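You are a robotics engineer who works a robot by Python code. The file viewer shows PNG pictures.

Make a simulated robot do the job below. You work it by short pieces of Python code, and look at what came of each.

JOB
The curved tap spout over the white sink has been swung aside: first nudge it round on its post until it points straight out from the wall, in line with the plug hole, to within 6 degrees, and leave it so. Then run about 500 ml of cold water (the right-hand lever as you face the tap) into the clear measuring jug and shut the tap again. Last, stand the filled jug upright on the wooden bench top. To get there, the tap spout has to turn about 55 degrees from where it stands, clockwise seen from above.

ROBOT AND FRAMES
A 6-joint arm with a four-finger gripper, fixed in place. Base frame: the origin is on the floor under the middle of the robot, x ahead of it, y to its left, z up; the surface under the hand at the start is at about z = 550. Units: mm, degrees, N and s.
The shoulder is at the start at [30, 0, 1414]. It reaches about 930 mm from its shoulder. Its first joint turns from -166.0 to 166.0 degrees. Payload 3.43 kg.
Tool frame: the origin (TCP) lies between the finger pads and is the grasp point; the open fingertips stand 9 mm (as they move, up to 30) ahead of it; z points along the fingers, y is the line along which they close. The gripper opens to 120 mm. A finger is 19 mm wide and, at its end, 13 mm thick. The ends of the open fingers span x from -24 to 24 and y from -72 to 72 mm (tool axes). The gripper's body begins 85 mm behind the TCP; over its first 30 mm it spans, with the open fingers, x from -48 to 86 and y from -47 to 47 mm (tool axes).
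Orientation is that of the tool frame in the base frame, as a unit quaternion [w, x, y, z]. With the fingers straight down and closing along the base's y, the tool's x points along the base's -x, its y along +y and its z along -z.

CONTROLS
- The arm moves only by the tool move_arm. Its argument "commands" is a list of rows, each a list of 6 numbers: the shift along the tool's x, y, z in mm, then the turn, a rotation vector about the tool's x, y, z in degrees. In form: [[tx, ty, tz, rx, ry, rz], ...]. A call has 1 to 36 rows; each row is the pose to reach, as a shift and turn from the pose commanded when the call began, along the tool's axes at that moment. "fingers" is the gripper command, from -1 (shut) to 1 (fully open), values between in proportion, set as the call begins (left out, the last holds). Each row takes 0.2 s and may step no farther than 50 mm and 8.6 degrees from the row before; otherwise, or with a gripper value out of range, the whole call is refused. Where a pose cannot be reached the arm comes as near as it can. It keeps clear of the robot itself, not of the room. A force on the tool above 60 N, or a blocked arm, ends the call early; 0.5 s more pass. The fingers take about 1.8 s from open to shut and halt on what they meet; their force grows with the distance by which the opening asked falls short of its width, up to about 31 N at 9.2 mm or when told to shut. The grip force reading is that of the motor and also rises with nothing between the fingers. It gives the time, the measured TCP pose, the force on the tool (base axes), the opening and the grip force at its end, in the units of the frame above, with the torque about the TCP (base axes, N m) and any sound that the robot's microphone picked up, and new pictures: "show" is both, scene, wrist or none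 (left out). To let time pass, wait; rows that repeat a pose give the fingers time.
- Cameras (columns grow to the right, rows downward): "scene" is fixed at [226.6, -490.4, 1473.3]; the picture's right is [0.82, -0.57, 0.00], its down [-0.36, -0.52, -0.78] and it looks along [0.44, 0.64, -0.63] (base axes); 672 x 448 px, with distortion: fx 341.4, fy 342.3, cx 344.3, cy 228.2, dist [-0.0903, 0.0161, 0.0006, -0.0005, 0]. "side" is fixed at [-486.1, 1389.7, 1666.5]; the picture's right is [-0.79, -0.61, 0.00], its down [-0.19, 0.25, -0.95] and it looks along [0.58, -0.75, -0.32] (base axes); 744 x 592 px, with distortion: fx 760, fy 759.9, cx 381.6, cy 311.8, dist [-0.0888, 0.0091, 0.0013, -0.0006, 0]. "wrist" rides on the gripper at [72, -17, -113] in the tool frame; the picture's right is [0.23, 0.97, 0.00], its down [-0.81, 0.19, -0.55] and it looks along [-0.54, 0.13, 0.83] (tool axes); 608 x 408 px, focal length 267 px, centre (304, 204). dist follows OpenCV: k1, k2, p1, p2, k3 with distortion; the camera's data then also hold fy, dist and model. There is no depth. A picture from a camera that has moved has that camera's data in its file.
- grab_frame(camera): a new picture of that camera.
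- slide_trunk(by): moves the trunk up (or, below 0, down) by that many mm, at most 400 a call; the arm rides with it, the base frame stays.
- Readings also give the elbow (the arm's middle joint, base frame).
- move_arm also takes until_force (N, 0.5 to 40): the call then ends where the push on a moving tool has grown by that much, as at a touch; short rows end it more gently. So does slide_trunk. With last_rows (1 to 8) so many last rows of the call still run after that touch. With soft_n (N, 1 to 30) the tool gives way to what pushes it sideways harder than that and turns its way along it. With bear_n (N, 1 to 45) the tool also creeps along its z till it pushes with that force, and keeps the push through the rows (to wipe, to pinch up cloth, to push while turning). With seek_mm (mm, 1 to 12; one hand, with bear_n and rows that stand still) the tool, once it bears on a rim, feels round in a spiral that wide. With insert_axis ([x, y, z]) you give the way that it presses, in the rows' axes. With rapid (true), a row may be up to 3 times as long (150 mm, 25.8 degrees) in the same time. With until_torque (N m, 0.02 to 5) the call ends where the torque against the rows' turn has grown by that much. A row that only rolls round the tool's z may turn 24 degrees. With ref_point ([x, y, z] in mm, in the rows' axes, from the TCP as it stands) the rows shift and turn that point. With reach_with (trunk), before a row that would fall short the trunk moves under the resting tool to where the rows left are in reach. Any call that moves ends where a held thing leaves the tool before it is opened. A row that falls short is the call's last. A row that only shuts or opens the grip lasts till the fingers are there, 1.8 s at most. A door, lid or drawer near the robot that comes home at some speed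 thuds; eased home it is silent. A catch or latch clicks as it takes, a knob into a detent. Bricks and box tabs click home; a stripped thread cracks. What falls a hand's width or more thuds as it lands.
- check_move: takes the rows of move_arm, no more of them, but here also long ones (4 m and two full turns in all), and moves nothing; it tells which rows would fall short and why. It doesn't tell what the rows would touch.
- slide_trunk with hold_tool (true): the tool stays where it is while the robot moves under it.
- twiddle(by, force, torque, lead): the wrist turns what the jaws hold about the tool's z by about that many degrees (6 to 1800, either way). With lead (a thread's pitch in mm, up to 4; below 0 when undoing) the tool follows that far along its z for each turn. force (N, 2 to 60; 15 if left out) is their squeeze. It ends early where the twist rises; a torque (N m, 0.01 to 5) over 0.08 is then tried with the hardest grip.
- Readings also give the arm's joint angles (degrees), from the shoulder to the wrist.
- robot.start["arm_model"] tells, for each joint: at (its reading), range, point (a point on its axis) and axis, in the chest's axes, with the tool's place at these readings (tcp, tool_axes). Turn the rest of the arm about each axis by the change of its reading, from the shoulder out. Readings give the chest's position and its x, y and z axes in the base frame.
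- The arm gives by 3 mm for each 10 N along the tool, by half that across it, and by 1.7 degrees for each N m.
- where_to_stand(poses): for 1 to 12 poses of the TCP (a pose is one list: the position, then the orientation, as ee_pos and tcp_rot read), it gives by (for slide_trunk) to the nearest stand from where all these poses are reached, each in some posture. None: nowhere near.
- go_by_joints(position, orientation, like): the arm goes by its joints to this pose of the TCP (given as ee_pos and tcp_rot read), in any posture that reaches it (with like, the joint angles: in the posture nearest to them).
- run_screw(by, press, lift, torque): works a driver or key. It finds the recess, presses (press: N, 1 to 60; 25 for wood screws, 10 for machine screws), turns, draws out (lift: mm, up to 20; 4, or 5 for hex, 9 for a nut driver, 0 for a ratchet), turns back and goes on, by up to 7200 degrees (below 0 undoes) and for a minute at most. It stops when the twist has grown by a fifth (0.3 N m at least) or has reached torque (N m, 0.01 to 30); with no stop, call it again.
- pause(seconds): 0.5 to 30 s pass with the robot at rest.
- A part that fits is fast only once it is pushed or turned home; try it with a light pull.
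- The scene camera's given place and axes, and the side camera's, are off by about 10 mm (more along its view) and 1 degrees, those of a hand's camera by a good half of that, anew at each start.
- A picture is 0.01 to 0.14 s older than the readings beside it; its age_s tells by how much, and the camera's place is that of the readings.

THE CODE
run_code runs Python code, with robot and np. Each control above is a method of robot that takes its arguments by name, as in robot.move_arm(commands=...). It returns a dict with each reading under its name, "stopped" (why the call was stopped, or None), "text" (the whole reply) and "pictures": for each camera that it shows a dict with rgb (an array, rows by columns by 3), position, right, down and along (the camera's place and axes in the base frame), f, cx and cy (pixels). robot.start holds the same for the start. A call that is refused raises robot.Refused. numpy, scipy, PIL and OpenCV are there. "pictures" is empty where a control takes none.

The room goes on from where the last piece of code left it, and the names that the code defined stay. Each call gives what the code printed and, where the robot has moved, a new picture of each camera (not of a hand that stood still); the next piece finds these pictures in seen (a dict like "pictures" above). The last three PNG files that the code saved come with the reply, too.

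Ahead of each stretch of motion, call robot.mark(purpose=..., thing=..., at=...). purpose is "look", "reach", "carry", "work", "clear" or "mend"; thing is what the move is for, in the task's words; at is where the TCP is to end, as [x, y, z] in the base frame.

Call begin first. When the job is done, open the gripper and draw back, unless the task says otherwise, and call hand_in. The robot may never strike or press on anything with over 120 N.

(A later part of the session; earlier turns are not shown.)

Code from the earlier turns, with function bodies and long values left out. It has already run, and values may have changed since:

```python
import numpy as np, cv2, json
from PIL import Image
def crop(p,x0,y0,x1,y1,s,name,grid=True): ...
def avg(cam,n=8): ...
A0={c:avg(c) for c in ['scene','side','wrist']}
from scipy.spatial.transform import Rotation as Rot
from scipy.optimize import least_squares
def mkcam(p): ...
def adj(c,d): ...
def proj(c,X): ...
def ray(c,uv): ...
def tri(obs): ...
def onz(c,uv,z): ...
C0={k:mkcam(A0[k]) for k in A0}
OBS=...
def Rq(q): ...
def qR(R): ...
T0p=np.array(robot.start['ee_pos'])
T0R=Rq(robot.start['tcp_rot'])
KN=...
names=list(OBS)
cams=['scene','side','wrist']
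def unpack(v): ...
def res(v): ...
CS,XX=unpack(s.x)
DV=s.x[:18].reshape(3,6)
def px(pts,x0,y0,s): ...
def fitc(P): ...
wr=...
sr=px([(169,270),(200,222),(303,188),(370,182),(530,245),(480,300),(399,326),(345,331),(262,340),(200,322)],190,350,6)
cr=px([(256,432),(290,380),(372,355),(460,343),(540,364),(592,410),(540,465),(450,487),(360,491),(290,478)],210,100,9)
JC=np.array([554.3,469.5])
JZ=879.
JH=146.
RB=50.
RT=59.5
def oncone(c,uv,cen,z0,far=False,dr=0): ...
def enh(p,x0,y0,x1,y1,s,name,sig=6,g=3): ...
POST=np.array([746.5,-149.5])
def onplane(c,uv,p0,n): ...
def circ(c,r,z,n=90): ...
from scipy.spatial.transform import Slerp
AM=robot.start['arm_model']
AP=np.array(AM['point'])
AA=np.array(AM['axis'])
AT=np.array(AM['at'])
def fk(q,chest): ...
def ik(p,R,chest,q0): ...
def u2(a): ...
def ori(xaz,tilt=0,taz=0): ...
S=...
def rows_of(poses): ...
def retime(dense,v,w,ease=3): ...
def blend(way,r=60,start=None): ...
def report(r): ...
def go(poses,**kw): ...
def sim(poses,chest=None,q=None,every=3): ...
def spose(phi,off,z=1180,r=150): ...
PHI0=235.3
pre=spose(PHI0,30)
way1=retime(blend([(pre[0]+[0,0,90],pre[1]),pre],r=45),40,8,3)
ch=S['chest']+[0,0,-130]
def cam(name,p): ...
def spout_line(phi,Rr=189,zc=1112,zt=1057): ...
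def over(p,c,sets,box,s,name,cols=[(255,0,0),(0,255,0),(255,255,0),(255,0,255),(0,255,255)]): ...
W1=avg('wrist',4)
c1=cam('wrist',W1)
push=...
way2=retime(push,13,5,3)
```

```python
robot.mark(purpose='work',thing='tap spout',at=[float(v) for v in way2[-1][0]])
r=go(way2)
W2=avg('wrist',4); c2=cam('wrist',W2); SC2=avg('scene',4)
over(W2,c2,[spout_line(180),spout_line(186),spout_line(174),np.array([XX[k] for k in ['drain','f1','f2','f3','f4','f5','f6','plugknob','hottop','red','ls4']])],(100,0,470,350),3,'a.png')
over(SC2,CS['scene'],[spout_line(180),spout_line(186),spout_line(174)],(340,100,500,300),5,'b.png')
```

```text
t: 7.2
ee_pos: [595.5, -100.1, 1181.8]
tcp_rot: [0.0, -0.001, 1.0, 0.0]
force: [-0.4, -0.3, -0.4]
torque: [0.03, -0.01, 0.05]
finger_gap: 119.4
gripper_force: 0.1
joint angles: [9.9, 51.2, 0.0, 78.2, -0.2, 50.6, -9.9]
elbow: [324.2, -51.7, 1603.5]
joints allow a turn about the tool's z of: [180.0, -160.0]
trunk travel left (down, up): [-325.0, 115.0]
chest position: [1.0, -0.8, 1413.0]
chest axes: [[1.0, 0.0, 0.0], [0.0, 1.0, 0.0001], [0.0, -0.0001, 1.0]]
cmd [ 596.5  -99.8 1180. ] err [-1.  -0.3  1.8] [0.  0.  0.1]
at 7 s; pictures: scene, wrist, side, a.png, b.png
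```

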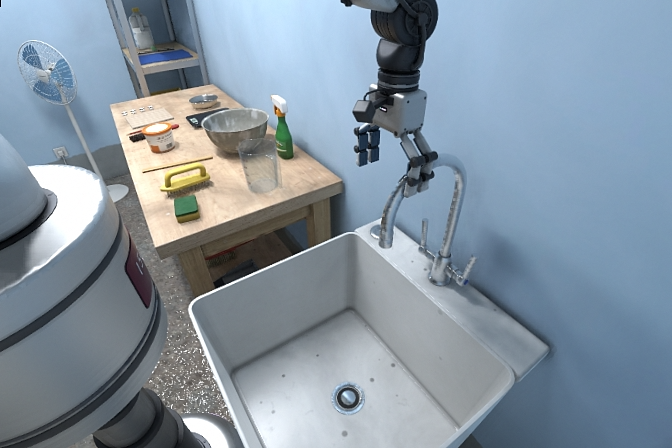

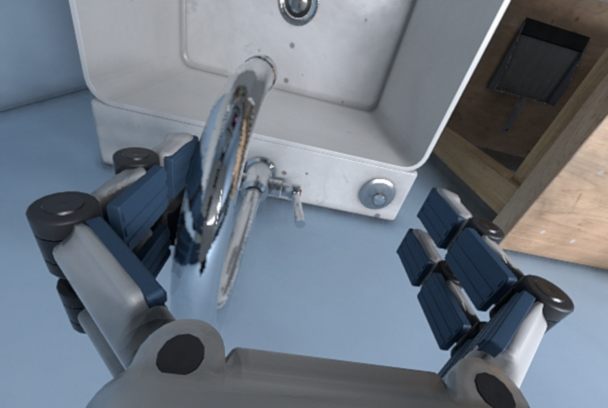

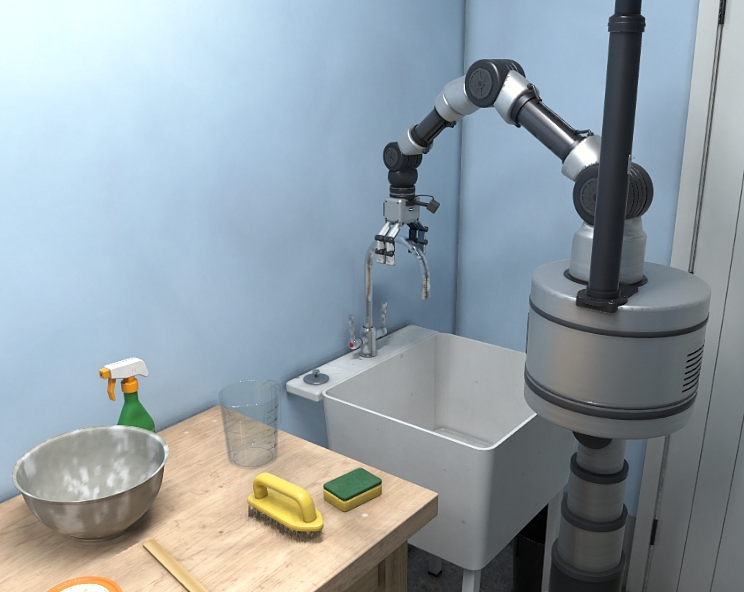

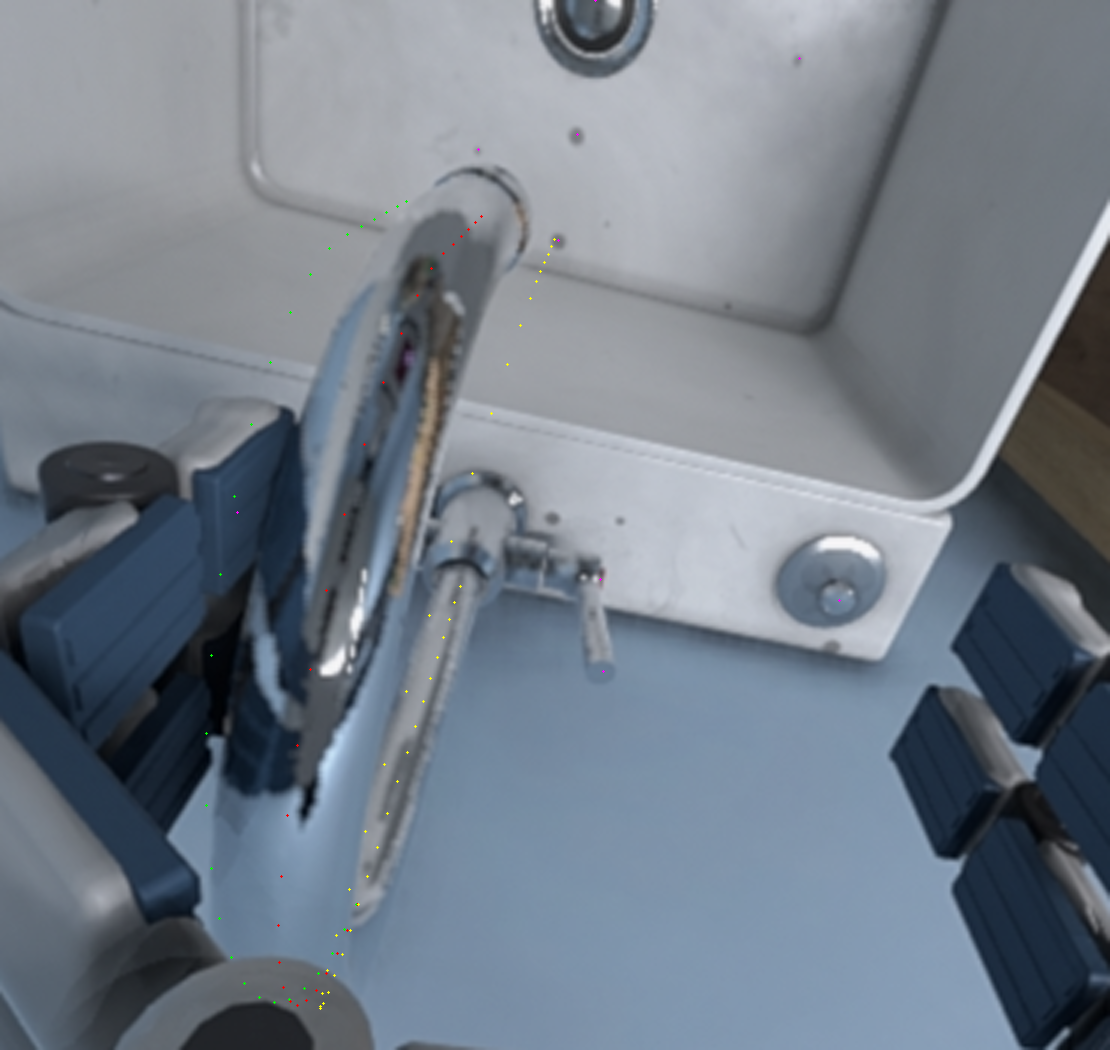

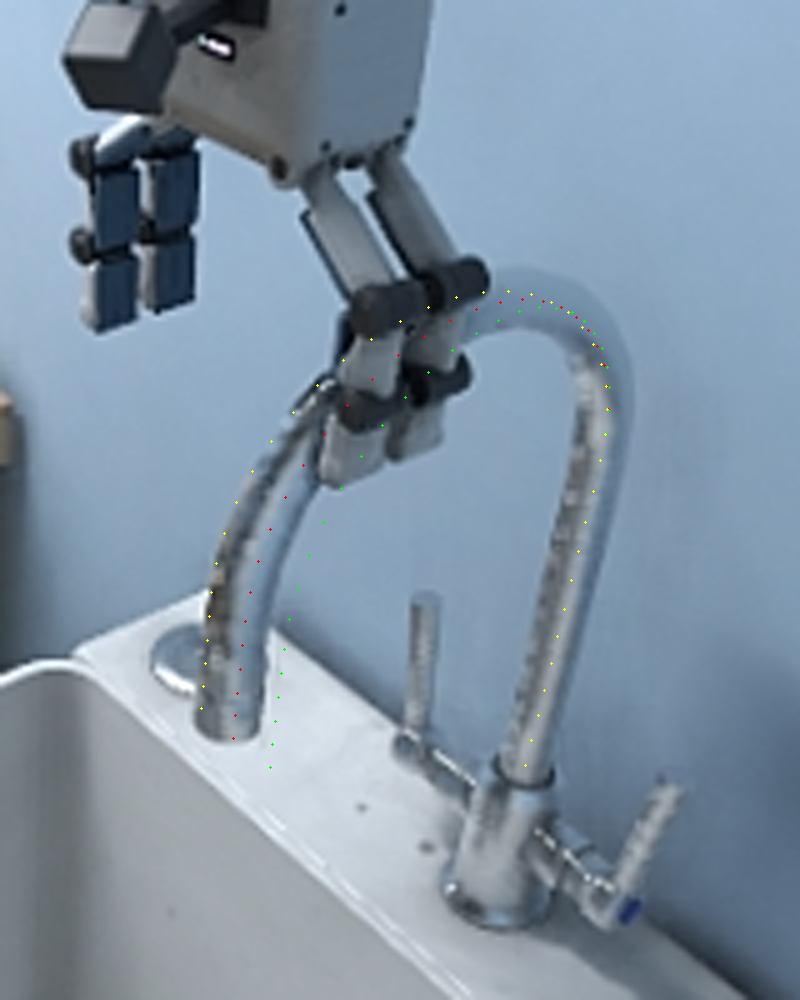

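```python
RJ=ori(312,3.7,42)
GP=np.r_[JC,1005.]+54.4*u2(222)
hover=GP+[0,0,130]
way3=retime(blend([(np.array([560,-112,1232.]),ori(180)),(np.array([520,20,1240.]),ori(200)),(np.array([514,400,1180.]),ori(300,3,42)),(hover,RJ)],r=[45,80,60]),42,8.3,2)
print(len(way3)); sim(way3,every=1)
def hand_pts(gap,tip=None):
    tip=(9 if gap>100 else 28) if tip is None else tip
    P=[]
    for sx in (-24,-12,0,12,24):
        for sy in (-1,1):
            for z in np.linspace(tip-62,tip,7): P+= [(sx,sy*gap/2,z),(sx,sy*(gap/2+15),z)]
            for t in (.33,.66): P+=[(sx,sy*((gap/2+15)*(1-t)+40*t),(tip-62)*(1-t)-85*t)]
    for z in (-85,-110,-135,-160):
        for x in (-48,-24,0,24,48):
            for y in (-47,-24,0,24,47): P.append((x,y,z))
    for x in (70,88,105):
        for y in (-38,-17,4):
            for z in (-100,-120,-145): P.append((x,y,z))
    for z in (-180,-200,-220):
        for a in range(0,360,30): P.append((40*np.cos(np.radians(a)),40*np.sin(np.radians(a)),z))
    return np.array(P,float)
from scipy.spatial import cKDTree
def dens(L,k=5): return np.concatenate([np.linspace(L[i],L[i+1],k) for i in range(len(L)-1)])
SPT=cKDTree(dens(spout_line(180,190,1112,1061)))
def clear_spout(p,R,gap): return SPT.query(p+hand_pts(gap)@R.T)[0].min()-11
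print([ (round(clear_spout(p,R,max(36,120-13.3*(i+1)))),round(clear_spout(p,R,120))) for i,(p,R) in enumerate(way3[:10])])
print(robot.check_move(commands=rows_of(way3))['text'])
```

```text
20
0 [ 588.6 -102.4 1191.2] [ 10.3  48.9   0.   80.4  -0.   50.7 -10.3] 0.0 wrist [ 588.6 -102.4 1439.2]
1 [ 572.7 -106.6 1213.6] [ 11.1  44.7   0.   84.3  -0.   51.  -11.1] 0.0 wrist [ 572.7 -106.6 1461.6]
2 [ 550.9  -80.7 1233.3] [  8.7  39.3   0.   90.8  -0.   49.9 -13.6] 0.0 wrist [ 550.9  -80.7 1481.3]
3 [ 538.5  -40.9 1236.3] [  4.5  36.7   0.   95.1   0.   48.2 -15.3] 0.0 wrist [ 538.5  -40.9 1484.3]
4 [ 528.7   -0.3 1236.8] [ -0.1  35.2   0.   97.9   0.   46.9 -17.2] 0.0 wrist [ 528.7   -0.3 1484.8]
5 [ 523.1   35.4 1235.1] [ -4.2  34.7   0.   99.2  -0.   46.  -20.4] 0.0 wrist [ 522.4   35.4 1483.1]
6 [ 520.    67.3 1231.9] [ -8.   34.9   0.   99.5  -0.1  45.2 -24.8] 0.0 wrist [ 518.1   67.4 1479.9]
7 [ 518.7  100.4 1227.3] [-11.8  35.8   0.   98.8  -0.2  44.7 -29.3] 0.0 wrist [ 515.6  100.2 1475.3]
8 [ 518.2  131.8 1222.4] [-15.3  37.    0.   97.6  -0.2  44.4 -34. ] 0.0 wrist [ 514.   131.3 1470.3]
9 [ 517.7  163.2 1217.4] [-18.7  38.4   0.   95.9  -0.2  44.4 -38.8] 0.0 wrist [ 512.4  162.1 1465.3]
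10 [ 517.2  194.6 1212.4] [-22.   40.1   0.   93.6  -0.3  44.7 -43.8] 0.0 wrist [ 510.9  192.9 1460.3]
11 [ 516.7  226.  1207.5] [-25.1  42.1   0.   90.9  -0.3  45.3 -48.9] 0.0 wrist [ 509.5  223.4 1455.4]
12 [ 516.3  257.3 1202.5] [-28.1  44.2   0.   87.6  -0.2  46.1 -54.2] 0.0 wrist [ 508.2  253.9 1450.4]
13 [ 515.8  288.7 1197.6] [-30.9  46.6   0.   83.8  -0.2  47.3 -59.7] 0.0 wrist [ 507.   284.2 1445.4]
14 [ 515.3  320.1 1192.6] [-33.6  49.3   0.   79.4  -0.1  48.8 -65.3] 0.0 wrist [ 506.1  314.5 1440.4]
15 [ 514.7  354.7 1186.8] [-36.3  52.7   0.   73.6  -0.   51.  -70.9] 0.0 wrist [ 505.2  347.9 1434.6]
16 [ 514.2  388.2 1177.2] [-38.8  56.8   0.   67.1   0.1  53.3 -76.7] 0.0 wrist [ 504.6  380.2 1424.9]
17 [ 514.   412.  1162.7] [-40.5  60.6   0.   61.9   0.1  54.3 -83.3] 0.0 wrist [ 503.6  402.7 1410.3]
18 [ 513.9  425.5 1145.3] [-41.4  63.7   0.   58.7   0.   54.1 -87.8] 0.0 wrist [ 502.5  415.3 1392.8]
19 [ 513.9  433.1 1135. ] [-41.9  65.6   0.   56.6   0.   54.1 -90.1] 0.0 wrist [ 502.   422.4 1382.5]
[(-5, 2), (-6, 10), (17, 27), (61, 47), (110, 85), (148, 117), (177, 143), (207, 174), (236, 207), (250, 243)]
every row is in reach
at 7 s; pictures: scene, wrist, side
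```

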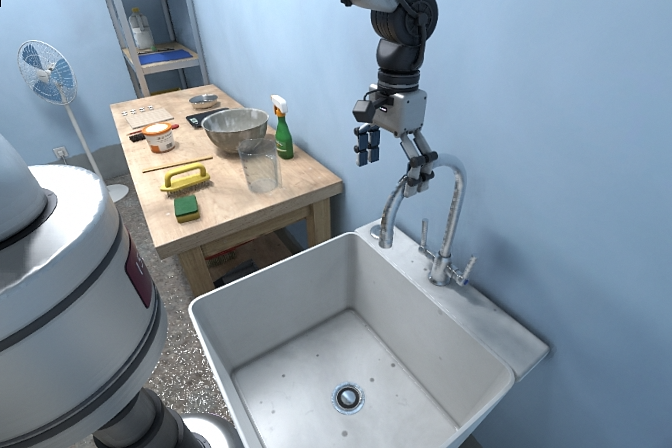

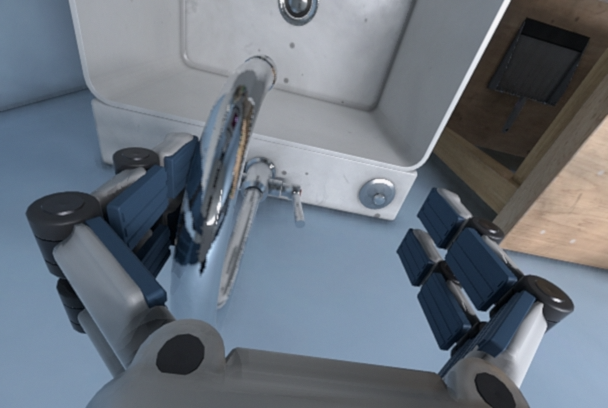

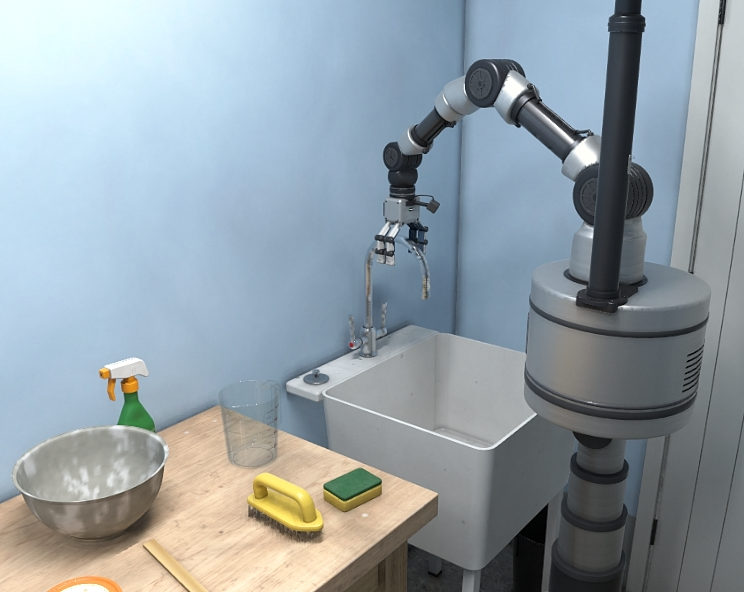

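```python
off=np.array([560,-108,1232.])
wa=retime(blend([(np.array([590,-107,1190.]),ori(180)),(off,ori(180))],r=10),30,8,(2,0))
print([round(clear_spout(p,R,120)) for p,R in wa])
robot.mark(purpose='clear',thing='tap spout',at=[float(v) for v in off])
r=go(wa)
wb=retime(blend([(np.array([522,20,1232.]),ori(205)),(np.array([514,400,1180.]),ori(300,3,42)),(hover,RJ)],r=[80,60]),45,8.4,(1,2))
print([round(clear_spout(p,R,max(36,120-13.3*(i+1)))) for i,(p,R) in enumerate(wb[:5])])
robot.mark(purpose='reach',thing='clear measuring jug',at=[float(v) for v in GP])
if not r['stopped']: r=go(wb,fingers=-0.4)
W3=avg('wrist',4); c3=cam('wrist',W3); SC3=avg('scene',6); SD3=avg('side',6)
def jug_sets(c,z0): return [circ(c,RB,z0+2,40),circ(c,RT,z0+JH,60)]
over(W3,c3,jug_sets(JC,JZ),(150,0,608,408),2.5,'a.png')
Rm=Rq(r['tcp_rot']); pm=np.array(r['ee_pos'])
def ruler(x,y): return np.array([pm+Rm@np.array([x,y,z]) for z in range(-40,41,10)])
over(SC3,CS['scene'],[ruler(24,18),ruler(24,-18)]+jug_sets(JC,JZ),(200,40,320,200),6,'b.png')
over(SD3,CS['side'],[ruler(-24,18),ruler(-24,-18)]+jug_sets(JC,JZ),(200,270,340,480),5,'c.png')
```

```text
[3, 7, 11, 29]
t: 8.5
ee_pos: [558.6, -108.7, 1232.1]
tcp_rot: [0.0, -0.001, 1.0, 0.0]
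force: [0.4, -0.1, 0.5]
torque: [0.01, -0.02, 0.01]
finger_gap: 119.4
gripper_force: 0.0
joint angles: [11.4, 41.4, 0.0, 87.3, -0.1, 51.2, -11.6]
elbow: [286.4, -55.7, 1655.4]
joints allow a turn about the tool's z of: [180.0, -160.0]
trunk travel left (down, up): [-325.0, 115.0]
chest position: [1.2, -0.7, 1413.0]
chest axes: [[1.0, 0.0, -0.0001], [0.0, 1.0, 0.0], [0.0001, 0.0, 1.0]]
cmd [ 560. -108. 1232.] err [-1.4 -0.7  0.1] [0.  0.  0.1]
[25, 42, 88, 127, 162]
t: 12.5
ee_pos: [512.7, 433.7, 1137.3]
tcp_rot: [-0.03, 0.913, -0.407, 0.011]
force: [0.6, -0.4, -0.7]
torque: [0.02, 0.0, 0.01]
finger_gap: 36.3
gripper_force: 0.0
joint angles: [-41.9, 65.7, 0.0, 56.5, 0.2, 54.3, -90.4]
elbow: [278.4, 226.3, 1526.6]
joints allow a turn about the tool's z of: [260.0, -80.0]
trunk travel left (down, up): [-325.0, 115.0]
chest position: [1.2, -0.7, 1413.1]
chest axes: [[1.0, 0.0, -0.0001], [0.0, 1.0, 0.0], [0.0001, 0.0, 1.0]]
cmd [ 513.9  433.1 1135. ] err [-1.2  0.6  2.3] [ 0.2  0.2 -0. ]
at 12 s; pictures: scene, wrist, side, a.png, b.png, c.png
```

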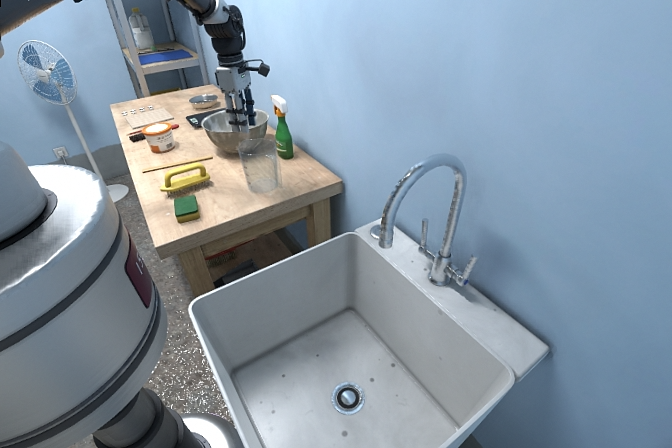

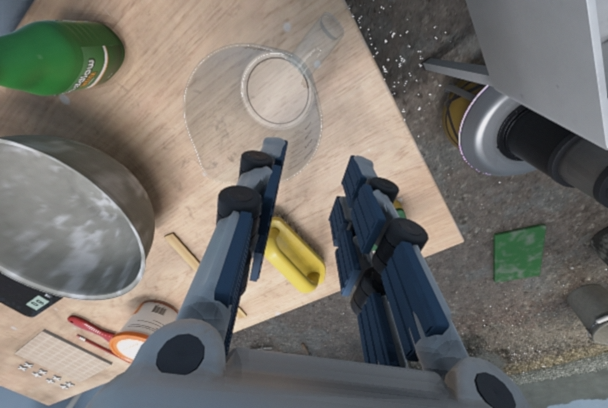

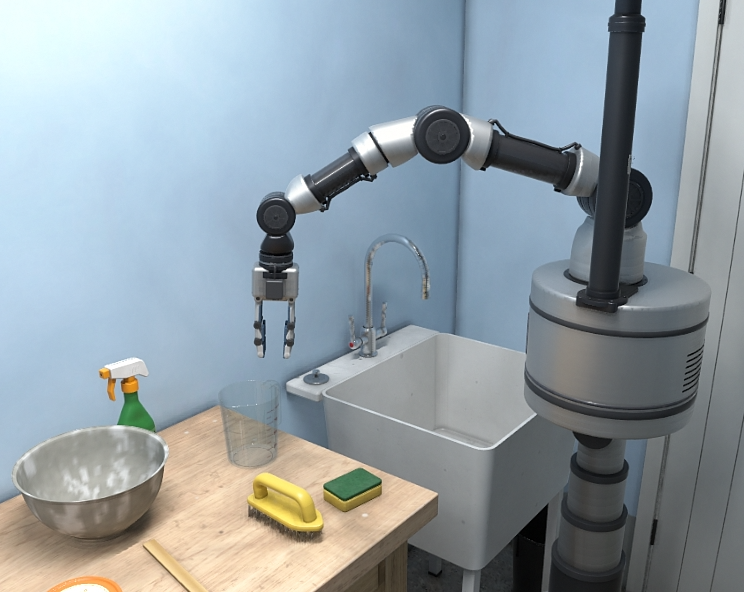

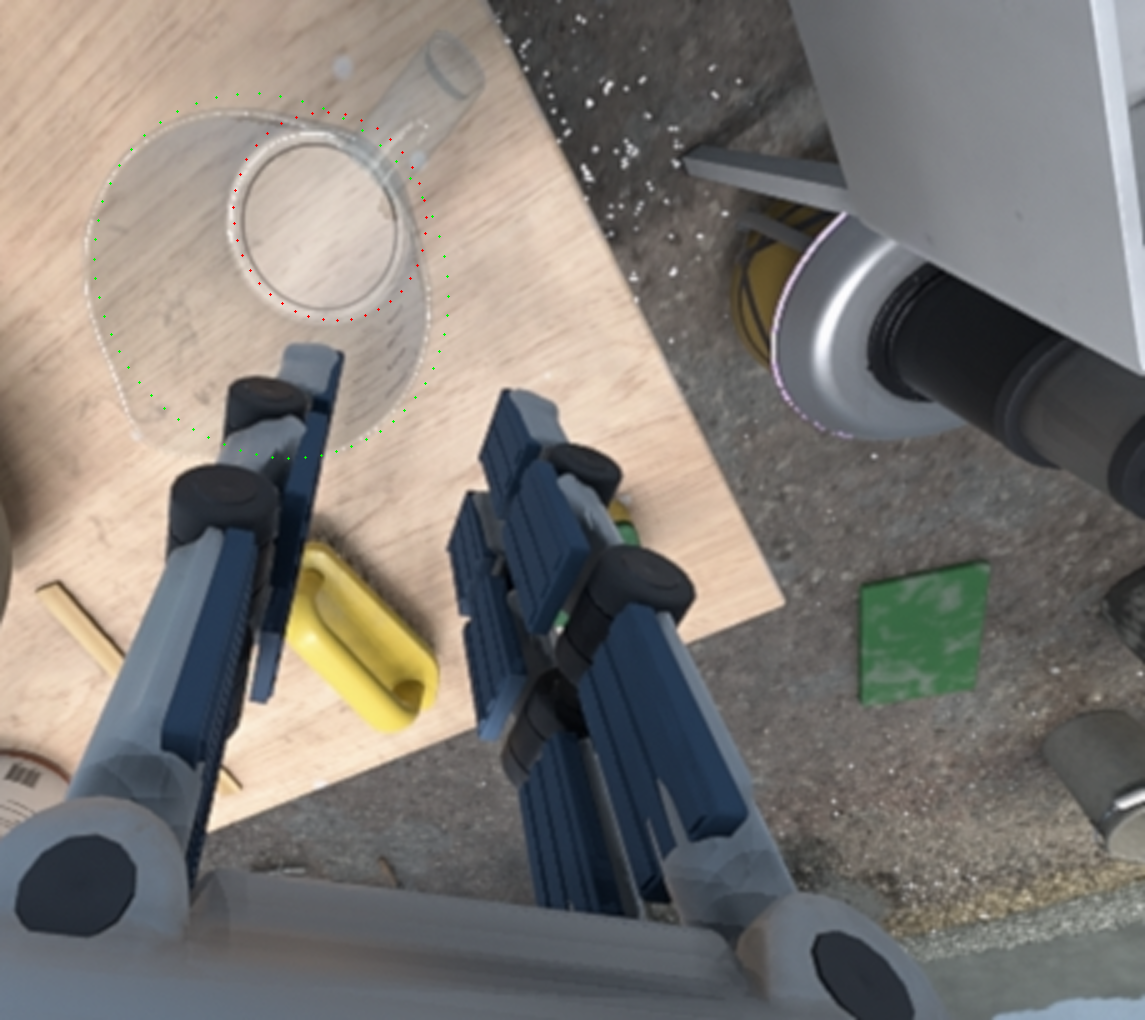

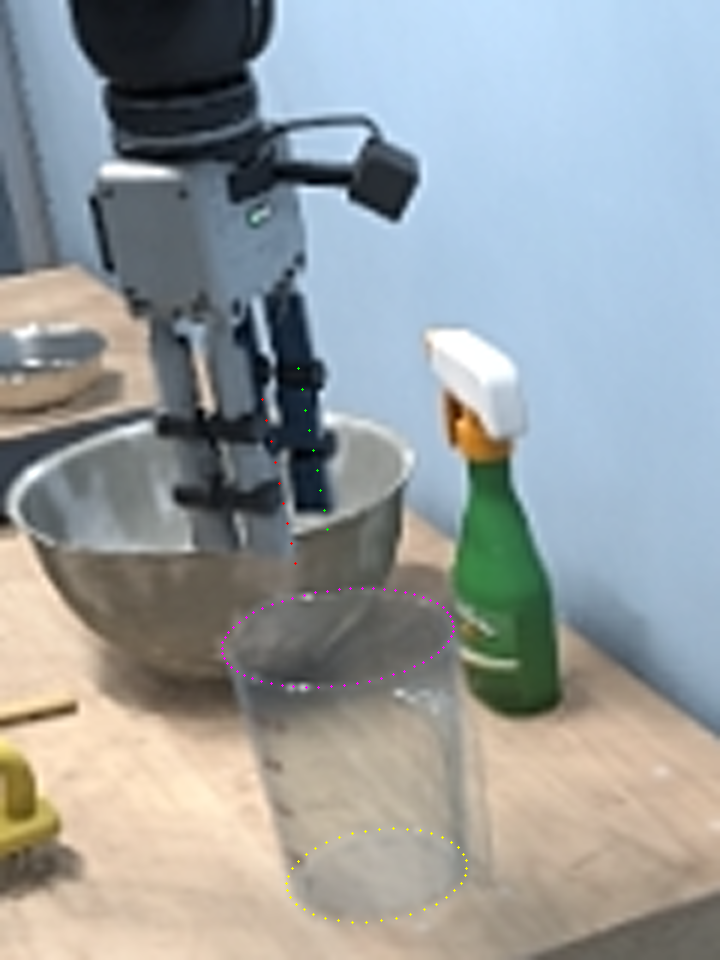

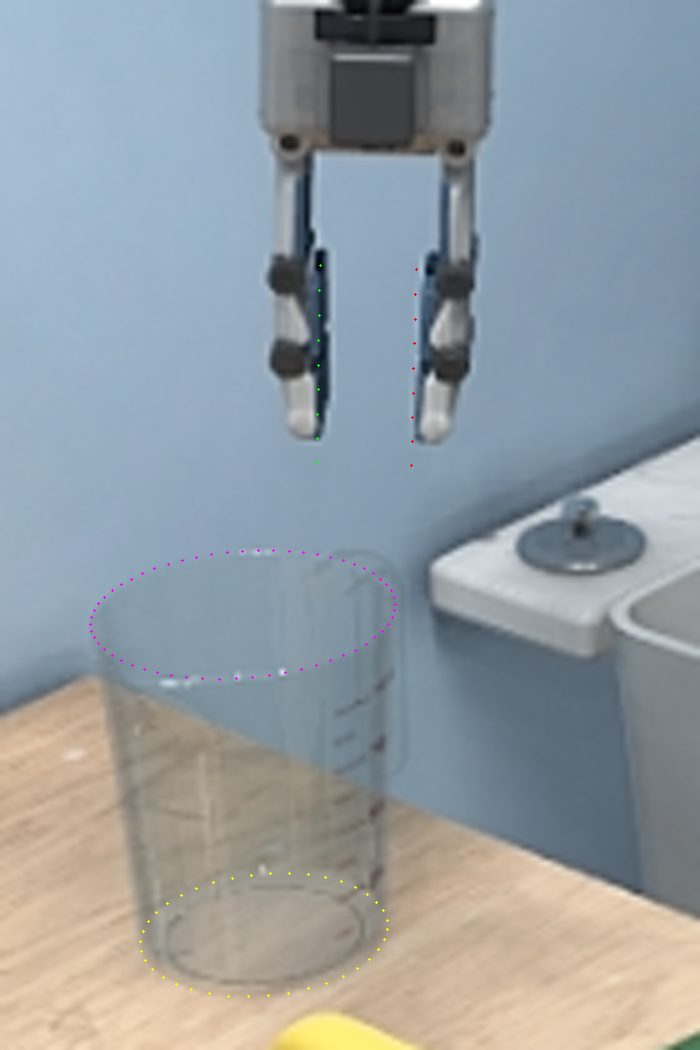

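```python
rp=px([(88,240),(110,170),(165,125),(230,111),(300,122),(370,165),(410,230),(430,310),(420,375),(380,428),(340,450)],150,0,2.5)
bp=px([(243,215),(260,165),(310,143),(370,165),(397,225),(380,285),(330,309),(270,285)],150,0,2.5)
for z in (1022,1025,1028): print(z,fitc([onz(c3,u,z) for u in rp]))
print(fitc([onz(c3,u,881) for u in bp]))
print('spots',onz(c3,px([(343,67)],150,0,2.5)[0],879),XX['bs4'],onz(c3,px([(783,603)],150,0,2.5)[0],879),XX['bc1'])
print('handle',onz(c3,px([(455,65)],150,0,2.5)[0],1010))
over(SC3,CS['scene'],[spout_line(180,190,1112,1061)],(350,130,500,300),6,'a.png')
tp=tri([(CS['scene'],px([(228,728)],340,100,5)[0]),(c2,px([(478,218)],100,0,3)[0])]); print('tip',tp)
crop(SD3,350,220,450,370,7,'b.png')
```

```text
1022 (array([554. , 476.8]), np.float64(59.671463038438425), array([-0.8,  0.8,  0.3, -0.3, -0. ,  0.4, -1.1, -0.3,  0.9,  0.5, -0.6]))
1025 (array([554.3, 475.6]), np.float64(58.88356983328339), array([-0.8,  0.8,  0.3, -0.3, -0. ,  0.4, -1. , -0.3,  0.9,  0.5, -0.6]))
1028 (array([554.6, 474.5]), np.float64(58.095676628130605), array([-0.8,  0.8,  0.3, -0.3, -0. ,  0.4, -1. , -0.3,  0.9,  0.5, -0.6]))
(array([554.5, 475.5]), np.float64(40.69978824116349), array([-0.3,  0.9, -0.5, -0.1, -0.4,  0.7, -0. , -0.4]))
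spots [604.8 423.2 879. ] [553.1 408.6 878.7] [183.4 356.9 879. ] [182.8 347.8 878.3]
handle [ 575.7  383.7 1010. ]
tip [ 556.4 -149.1 1062.3]
at 12 s; pictures: a.png, b.png
```

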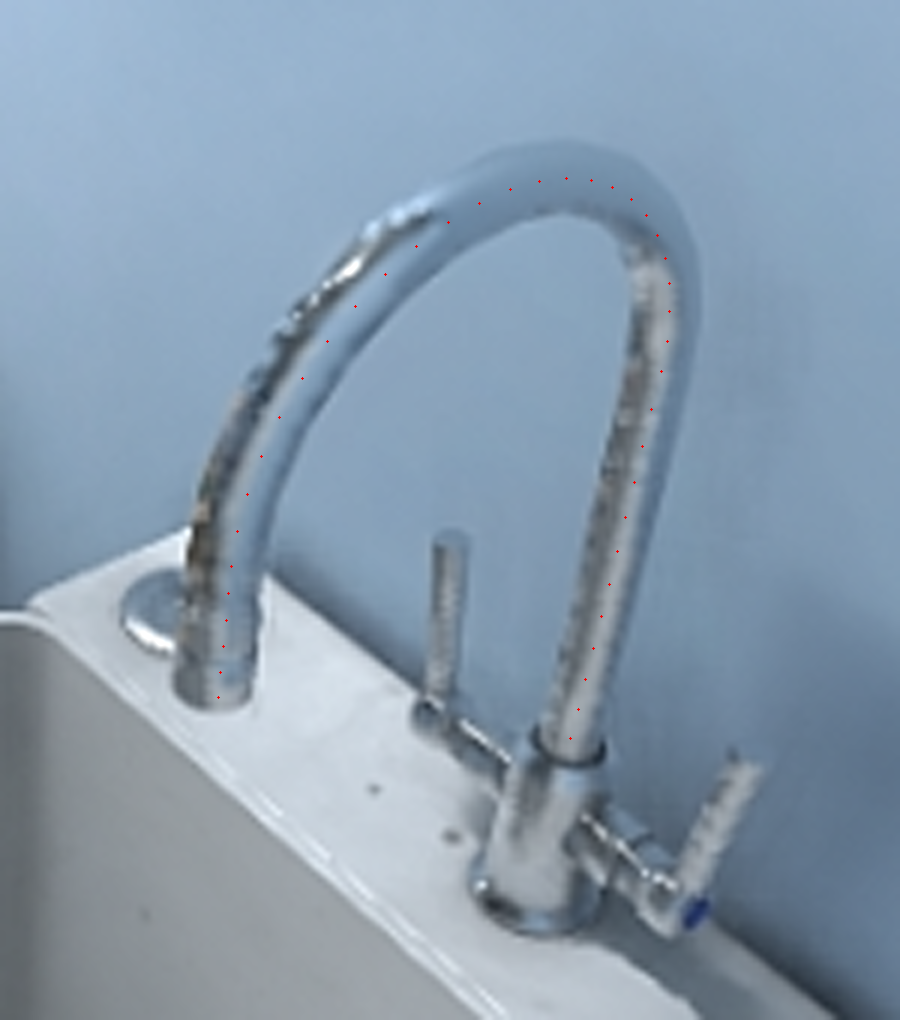

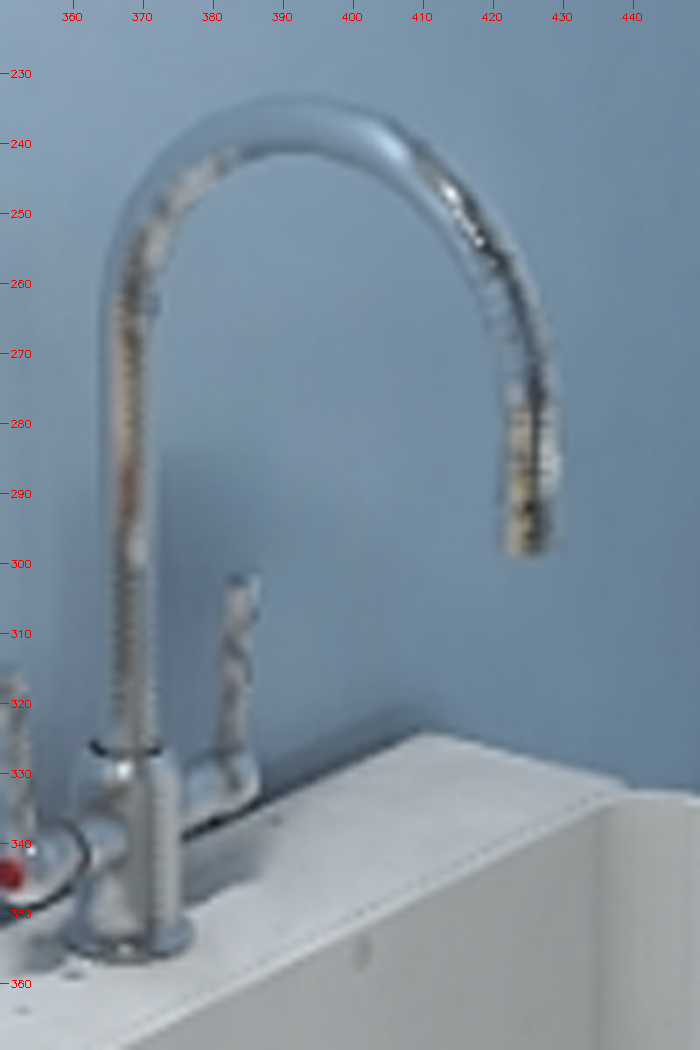

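```python
WV={'w1':mkcam(W1),'w2':mkcam(W2),'w3':mkcam(W3)}
def addv(v,d,x0,y0,s):
    for k,u in d.items(): OBS.setdefault(k,{})[v]=px([u],x0,y0,s)[0]
addv('w1',dict(drain=(753,247),f1=(806,126),f2=(656,293),f3=(571,327),f4=(790,414),f5=(914,370),f6=(598,217),plugknob=(558,787),hottop=(462,760),ls1=(498,615),ls2=(462,569),ls3=(507,798),ls4=(245,306),lc1=(522,829),lc2=(58,36)),130,0,3)
addv('w2',dict(f2=(576,135),f3=(558,241),f4=(798,59),f6=(478,149),plugknob=(838,598),hottop=(600,672),red=(602,577),ls1=(620,521),ls2=(552,518),ls3=(832,646),lc1=(882,661)),100,0,3)
addv('w3',dict(bs5=(343,67),bs4=(418,158),bc1=(783,603),bs1=(320,785)),150,0,2.5)
p3=np.array(S['last']['ee_pos']); R3=Rq(S['last']['tcp_rot'])
KN2=[('side',p3+R3@np.array([-24,18.2,30]),px([(415,441)],200,270,5)[0]),('side',p3+R3@np.array([-24,-18.2,30]),px([(320,438)],200,270,5)[0]),
     ('scene',p3+R3@np.array([24,-18.2,30]),px([(330,508)],200,40,6)[0]),
     ('w3',p3+R3@np.array([24,-18.2,30]),px([(343,352)],150,0,2.5)[0]),('w3',p3+R3@np.array([24,18.2,30]),px([(503,393)],150,0,2.5)[0]),('w3',p3+R3@np.array([-24,18.2,30]),px([(447,548)],150,0,2.5)[0])]
def bundle():
    global CS,XX,DV,names
    names=list(OBS); wv=list(WV); nb=18+6*len(wv)
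    def unpack(v):
        cs={c:adj(C0[c],v[6*i:6*i+6]) for i,c in enumerate(cams)}
        for i,w in enumerate(wv): cs[w]=adj(WV[w],v[12:18]+v[18+6*i:24+6*i])
        return cs,{k:v[nb+3*i:nb+3+3*i] for i,k in enumerate(names)}
    def res(v):
        cs,X=unpack(v); r=[]
        r+=list(v[0:3]/[7,7,12])+list(v[3:6]/0.8)+list(v[6:9]/[7,7,12])+list(v[9:12]/0.8)+list(v[12:15]/4)+list(v[15:18]/0.5)
        r+=list((v[18:nb].reshape(-1,6)/[.8,.8,.8,.1,.1,.1]).ravel())
        for k,o in OBS.items():
            sg=1.5 if k in('tip','lc1','lc2','bc1','bc2') else 0.6
            for c,uv in o.items(): r+=list((proj(cs[c],X[k])[0]-uv)/sg)
        for c,Xt,uv in KN: r+=list((proj(cs[c],T0p+T0R@np.array(Xt))[0]-uv)/(2.5 if c=='wrist' else 1.0))
        for c,Xw,uv in KN2: r+=list((proj(cs[c],Xw)[0]-uv)/(2.5 if c[0]=='w' else 0.7))
        for g,s in [(['ls1','ls2','ls3','ls4'],1),(['bs1','bs2','bs3','bs4','bs5','bc1','bc2'],1.5),(['f1','f2','f3','f4','f5','f6'],2),(['hottop','coldtop'],1.5)]:
            z=np.array([X[k][2] for k in g]); r+=list((z-z.mean())/s)
        return np.array(r)
    v0=np.concatenate([DV.ravel(),np.zeros(nb-18)]+[XX[k] for k in names])
    s=least_squares(res,v0,loss='soft_l1'); CS,XX=unpack(s.x); DV=s.x[:18].reshape(3,6)
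    print(np.array2string(s.x[:nb].reshape(-1,6),precision=2))
    for k,o in OBS.items(): print(k,XX[k],np.array([np.linalg.norm(proj(CS[c],XX[k])[0]-uv) for c,uv in o.items()]))
    for c,Xw,uv in KN2: print(c,proj(CS[c],Xw)[0]-uv)
bundle()
for z in (1022,1025,1028): print(z,[ (fitc([onz(CS[c],u,z) for u in U])[:2]) for c,U in (('wrist',wr),('side',sr),('scene',cr),('w3',rp))])
```

```text
[[ 4.5   1.8  -9.22 -0.78  0.32 -0.01]
 [-1.88  1.41 -5.16  0.5  -0.1  -0.07]
 [-4.84 -3.58 -2.42 -0.22  0.09  0.03]
 [-0.01  0.35  0.01  0.15  0.01 -0.  ]
 [ 0.3   0.03  0.   -0.01 -0.02 -0.01]
 [ 2.92 -0.64 -0.07 -0.07 -0.14  0.02]]
plugknob [742.3  71.9 881.2] [0.4 0.4 0.2 0.3 0.4]
hottop [746.4 -73.  992. ] [0.5 1.  0.4 0.3 0.5]
coldtop [ 743.8 -222.9  991.5] [1.1 1.2]
red [744.9 -74.3 909.1] [0.5 0.3 0.3]
collar [ 746.6 -148.4  940. ] [0.2 0.3]
tip [ 640.3 -303.7 1053.3] [1.5 2.5 1.4]
ls1 [733.3 -66.2 857.8] [0.2 0.3 0.  0.2 0.2]
ls2 [ 741.  -106.5  858. ] [0.2 0.2 0.1 0.2 0.1]
ls3 [790.7  92.5 858.2] [0.3 0.2 0.1 0.3 0.3]
ls4 [ 781.3 -292.3  857.9] [0.  0.1 0. ]
drain [ 473.2 -148.1  550.6] [0.3 0.3 0.3]
f1 [ 413.9 -220.   549. ] [0.2 0.1 0.1]
f2 [ 559.9 -143.   549.3] [0.1 0.1 0.2 0.2]
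f3 [ 639.4 -142.2  549.1] [0.3 0.2 0.2 0.2]
f4 [471.9  10.8 549.3] [0.4 0.2 0.3 0.1]
f5 [356.6   9.1 549.6] [0.2 0.4 0.3]
f6 [ 588.2 -218.3  549. ] [0.1 0.1 0.1 0.1]
bc1 [180.8 351.3 879.2] [0.8 1.4 0.5]
bc2 [793.  352.6 879.9] [1.  0.3]
bs1 [238.  502.6 883.4] [  3.1   1.9 107.6]
bs2 [739.9 414.5 879.7] [0.2 0.1]
bs3 [745.4 490.1 880.2] [0.2 0.1]
bs4 [552.  410.2 880.2] [0.6 0.4 0.4]
bs5 [603.5 418.2 880.3] [0.2 0.4 0.2]
lc1 [794.1 130.8 857. ] [0.4 0.3 0.7 0.5 0.3]
lc2 [ 796.6 -421.8  855.6] [1.4 0.6 0.8 1.2]
ws1 [ 681.8 -217.4  846.1] [0.1 0.1]
ws2 [ 673.2 -258.5  713.2] [0.1 0.1]
side [ 0.4 -0.3]
side [ 0.3 -0.3]
scene [-0.1  1. ]
w3 [ 1.3 -0.5]
w3 [ 0.7 -2.4]
w3 [-0.9  2. ]
1022 [(array([553.6, 476.4]), np.float64(60.4842672924724)), (array([560. , 471.3]), np.float64(59.95820246024463)), (array([556.4, 479.5]), np.float64(60.141648062956605)), (array([552.7, 472.5]), np.float64(59.52973579489526))]
1025 [(array([552.4, 472.5]), np.float64(59.97680105108766)), (array([555.2, 475.5]), np.float64(59.67926524289915)), (array([554.3, 473.1]), np.float64(59.745612354392314)), (array([553. , 471.4]), np.float64(58.7438530709251))]
1028 [(array([551.2, 468.7]), np.float64(59.46933480970538)), (array([550.3, 479.8]), np.float64(59.40032802554872)), (array([552.1, 466.6]), np.float64(59.34957664582544)), (array([553.3, 470.3]), np.float64(57.95797034696046))]
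at 12 s; pictures: none, as the robot has not moved
```

```python
del OBS['bs1']['w3']
import io,contextlib
with contextlib.redirect_stdout(io.StringIO()): bundle()
print({k:XX[k] for k in ['drain','coldtop','hottop','collar','red','bs4']}); print(np.array2string(DV,precision=2))
print([ (fitc([onz(CS[c],u,1025) for u in U])[:2]) for c,U in (('wrist',wr),('side',sr),('scene',cr),('w3',rp))])
robot.mark(purpose='reach',thing='clear measuring jug',at=[float(v) for v in GP])
r=robot.slide_trunk(by=-130); dz=r['chest position'][2]-S['chest'][2]; report(r); S['p']=S['p']+[0,0,dz]; print(S['p'])
```

```text
{'drain': array([ 473.6, -149.5,  549.8]), 'coldtop': array([ 744.3, -223.1,  991.6]), 'hottop': array([746.6, -73.7, 992. ]), 'collar': array([ 747. , -148.9,  939.9]), 'red': array([745.4, -75.2, 908.9]), 'bs4': array([552.7, 411.3, 877.8])}
[[ 2.83 -0.29 -8.91 -0.6   0.17  0.05]
 [-0.81  0.3  -3.11  0.53 -0.07  0.08]
 [-4.49 -3.68 -2.84 -0.2   0.2   0.05]]
[(array([552.5, 471.7]), np.float64(59.87463543472415)), (array([554.2, 475.1]), np.float64(59.513557238508746)), (array([553.6, 468. ]), np.float64(59.15119342814371)), (array([553.6, 472.4]), np.float64(58.97835803781882))]
t: 14.8
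ee_pos: [512.3, 433.6, 1005.9]
tcp_rot: [-0.029, 0.913, -0.406, 0.011]
force: [-0.4, 0.6, -0.7]
torque: [0.02, 0.0, 0.0]
finger_gap: 36.3
gripper_force: 0.1
joint angles: [-41.8, 65.5, 0.0, 56.8, 0.3, 54.1, -90.3]
elbow: [286.1, 224.3, 1395.9]
trunk travel left (down, up): [-195.0, 245.0]
chest position: [0.0, -0.0, 1283.5]
chest axes: [[1.0, 0.0, 0.0], [0.0, 1.0, 0.0], [0.0, 0.0, 1.0]]
[ 513.9  433.1 1005.4]
at 15 s; pictures: scene, wrist, side
```

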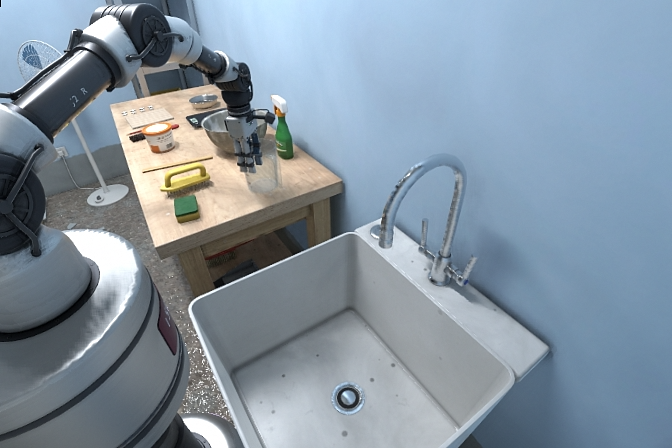

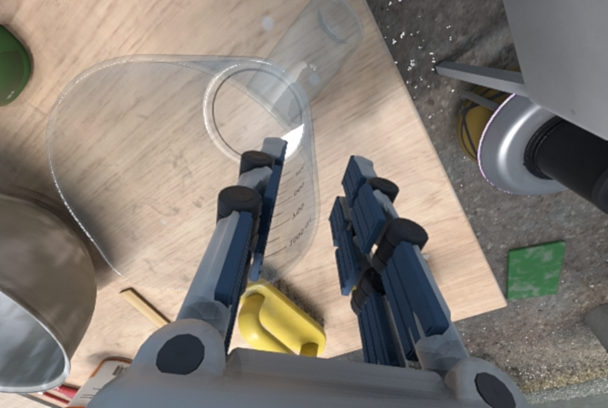

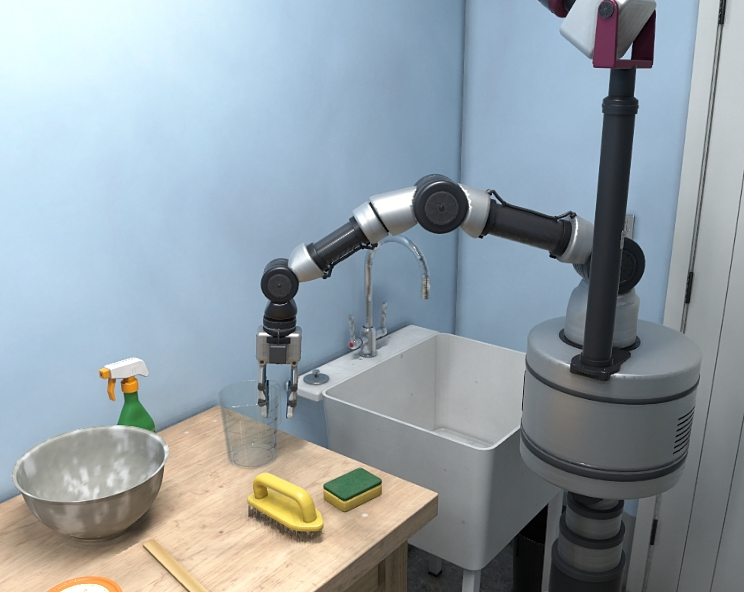

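```python
W4=avg('wrist',6); crop(W4,190,40,380,300,5,'a.png')
r=go([(S['p'].copy(),S['R'].copy())],fingers=-1)
SD4=avg('side',6); W5=avg('wrist',6)
over(SD4,CS['side'],jug_sets(np.array([553.4,472]),JZ),(200,320,340,480),6,'b.png')
```

```text
t: 15.7
ee_pos: [512.8, 432.1, 1006.6]
tcp_rot: [-0.031, 0.913, -0.407, 0.011]
force: [-0.7, 0.7, -0.5]
mean force: [0.46, 0.2, 0.07]
torque: [0.03, -0.05, 0.01]
finger_gap: 8.8
gripper_force: 30.6
joint angles: [-41.8, 65.6, 0.0, 56.8, 0.2, 53.9, -90.4]
elbow: [286.1, 224.3, 1395.9]
joints allow a turn about the tool's z of: [260.0, -80.0]
trunk travel left (down, up): [-195.0, 245.0]
chest position: [0.1, -0.0, 1283.5]
chest axes: [[1.0, 0.0, 0.0], [0.0, 1.0, 0.0], [0.0, 0.0, 1.0]]
cmd [ 513.9  433.1 1005.4] err [-1.1 -1.   1.2] [ 0.3  0.2 -0. ]
at 16 s; pictures: scene, wrist, side, a.png, b.png
```

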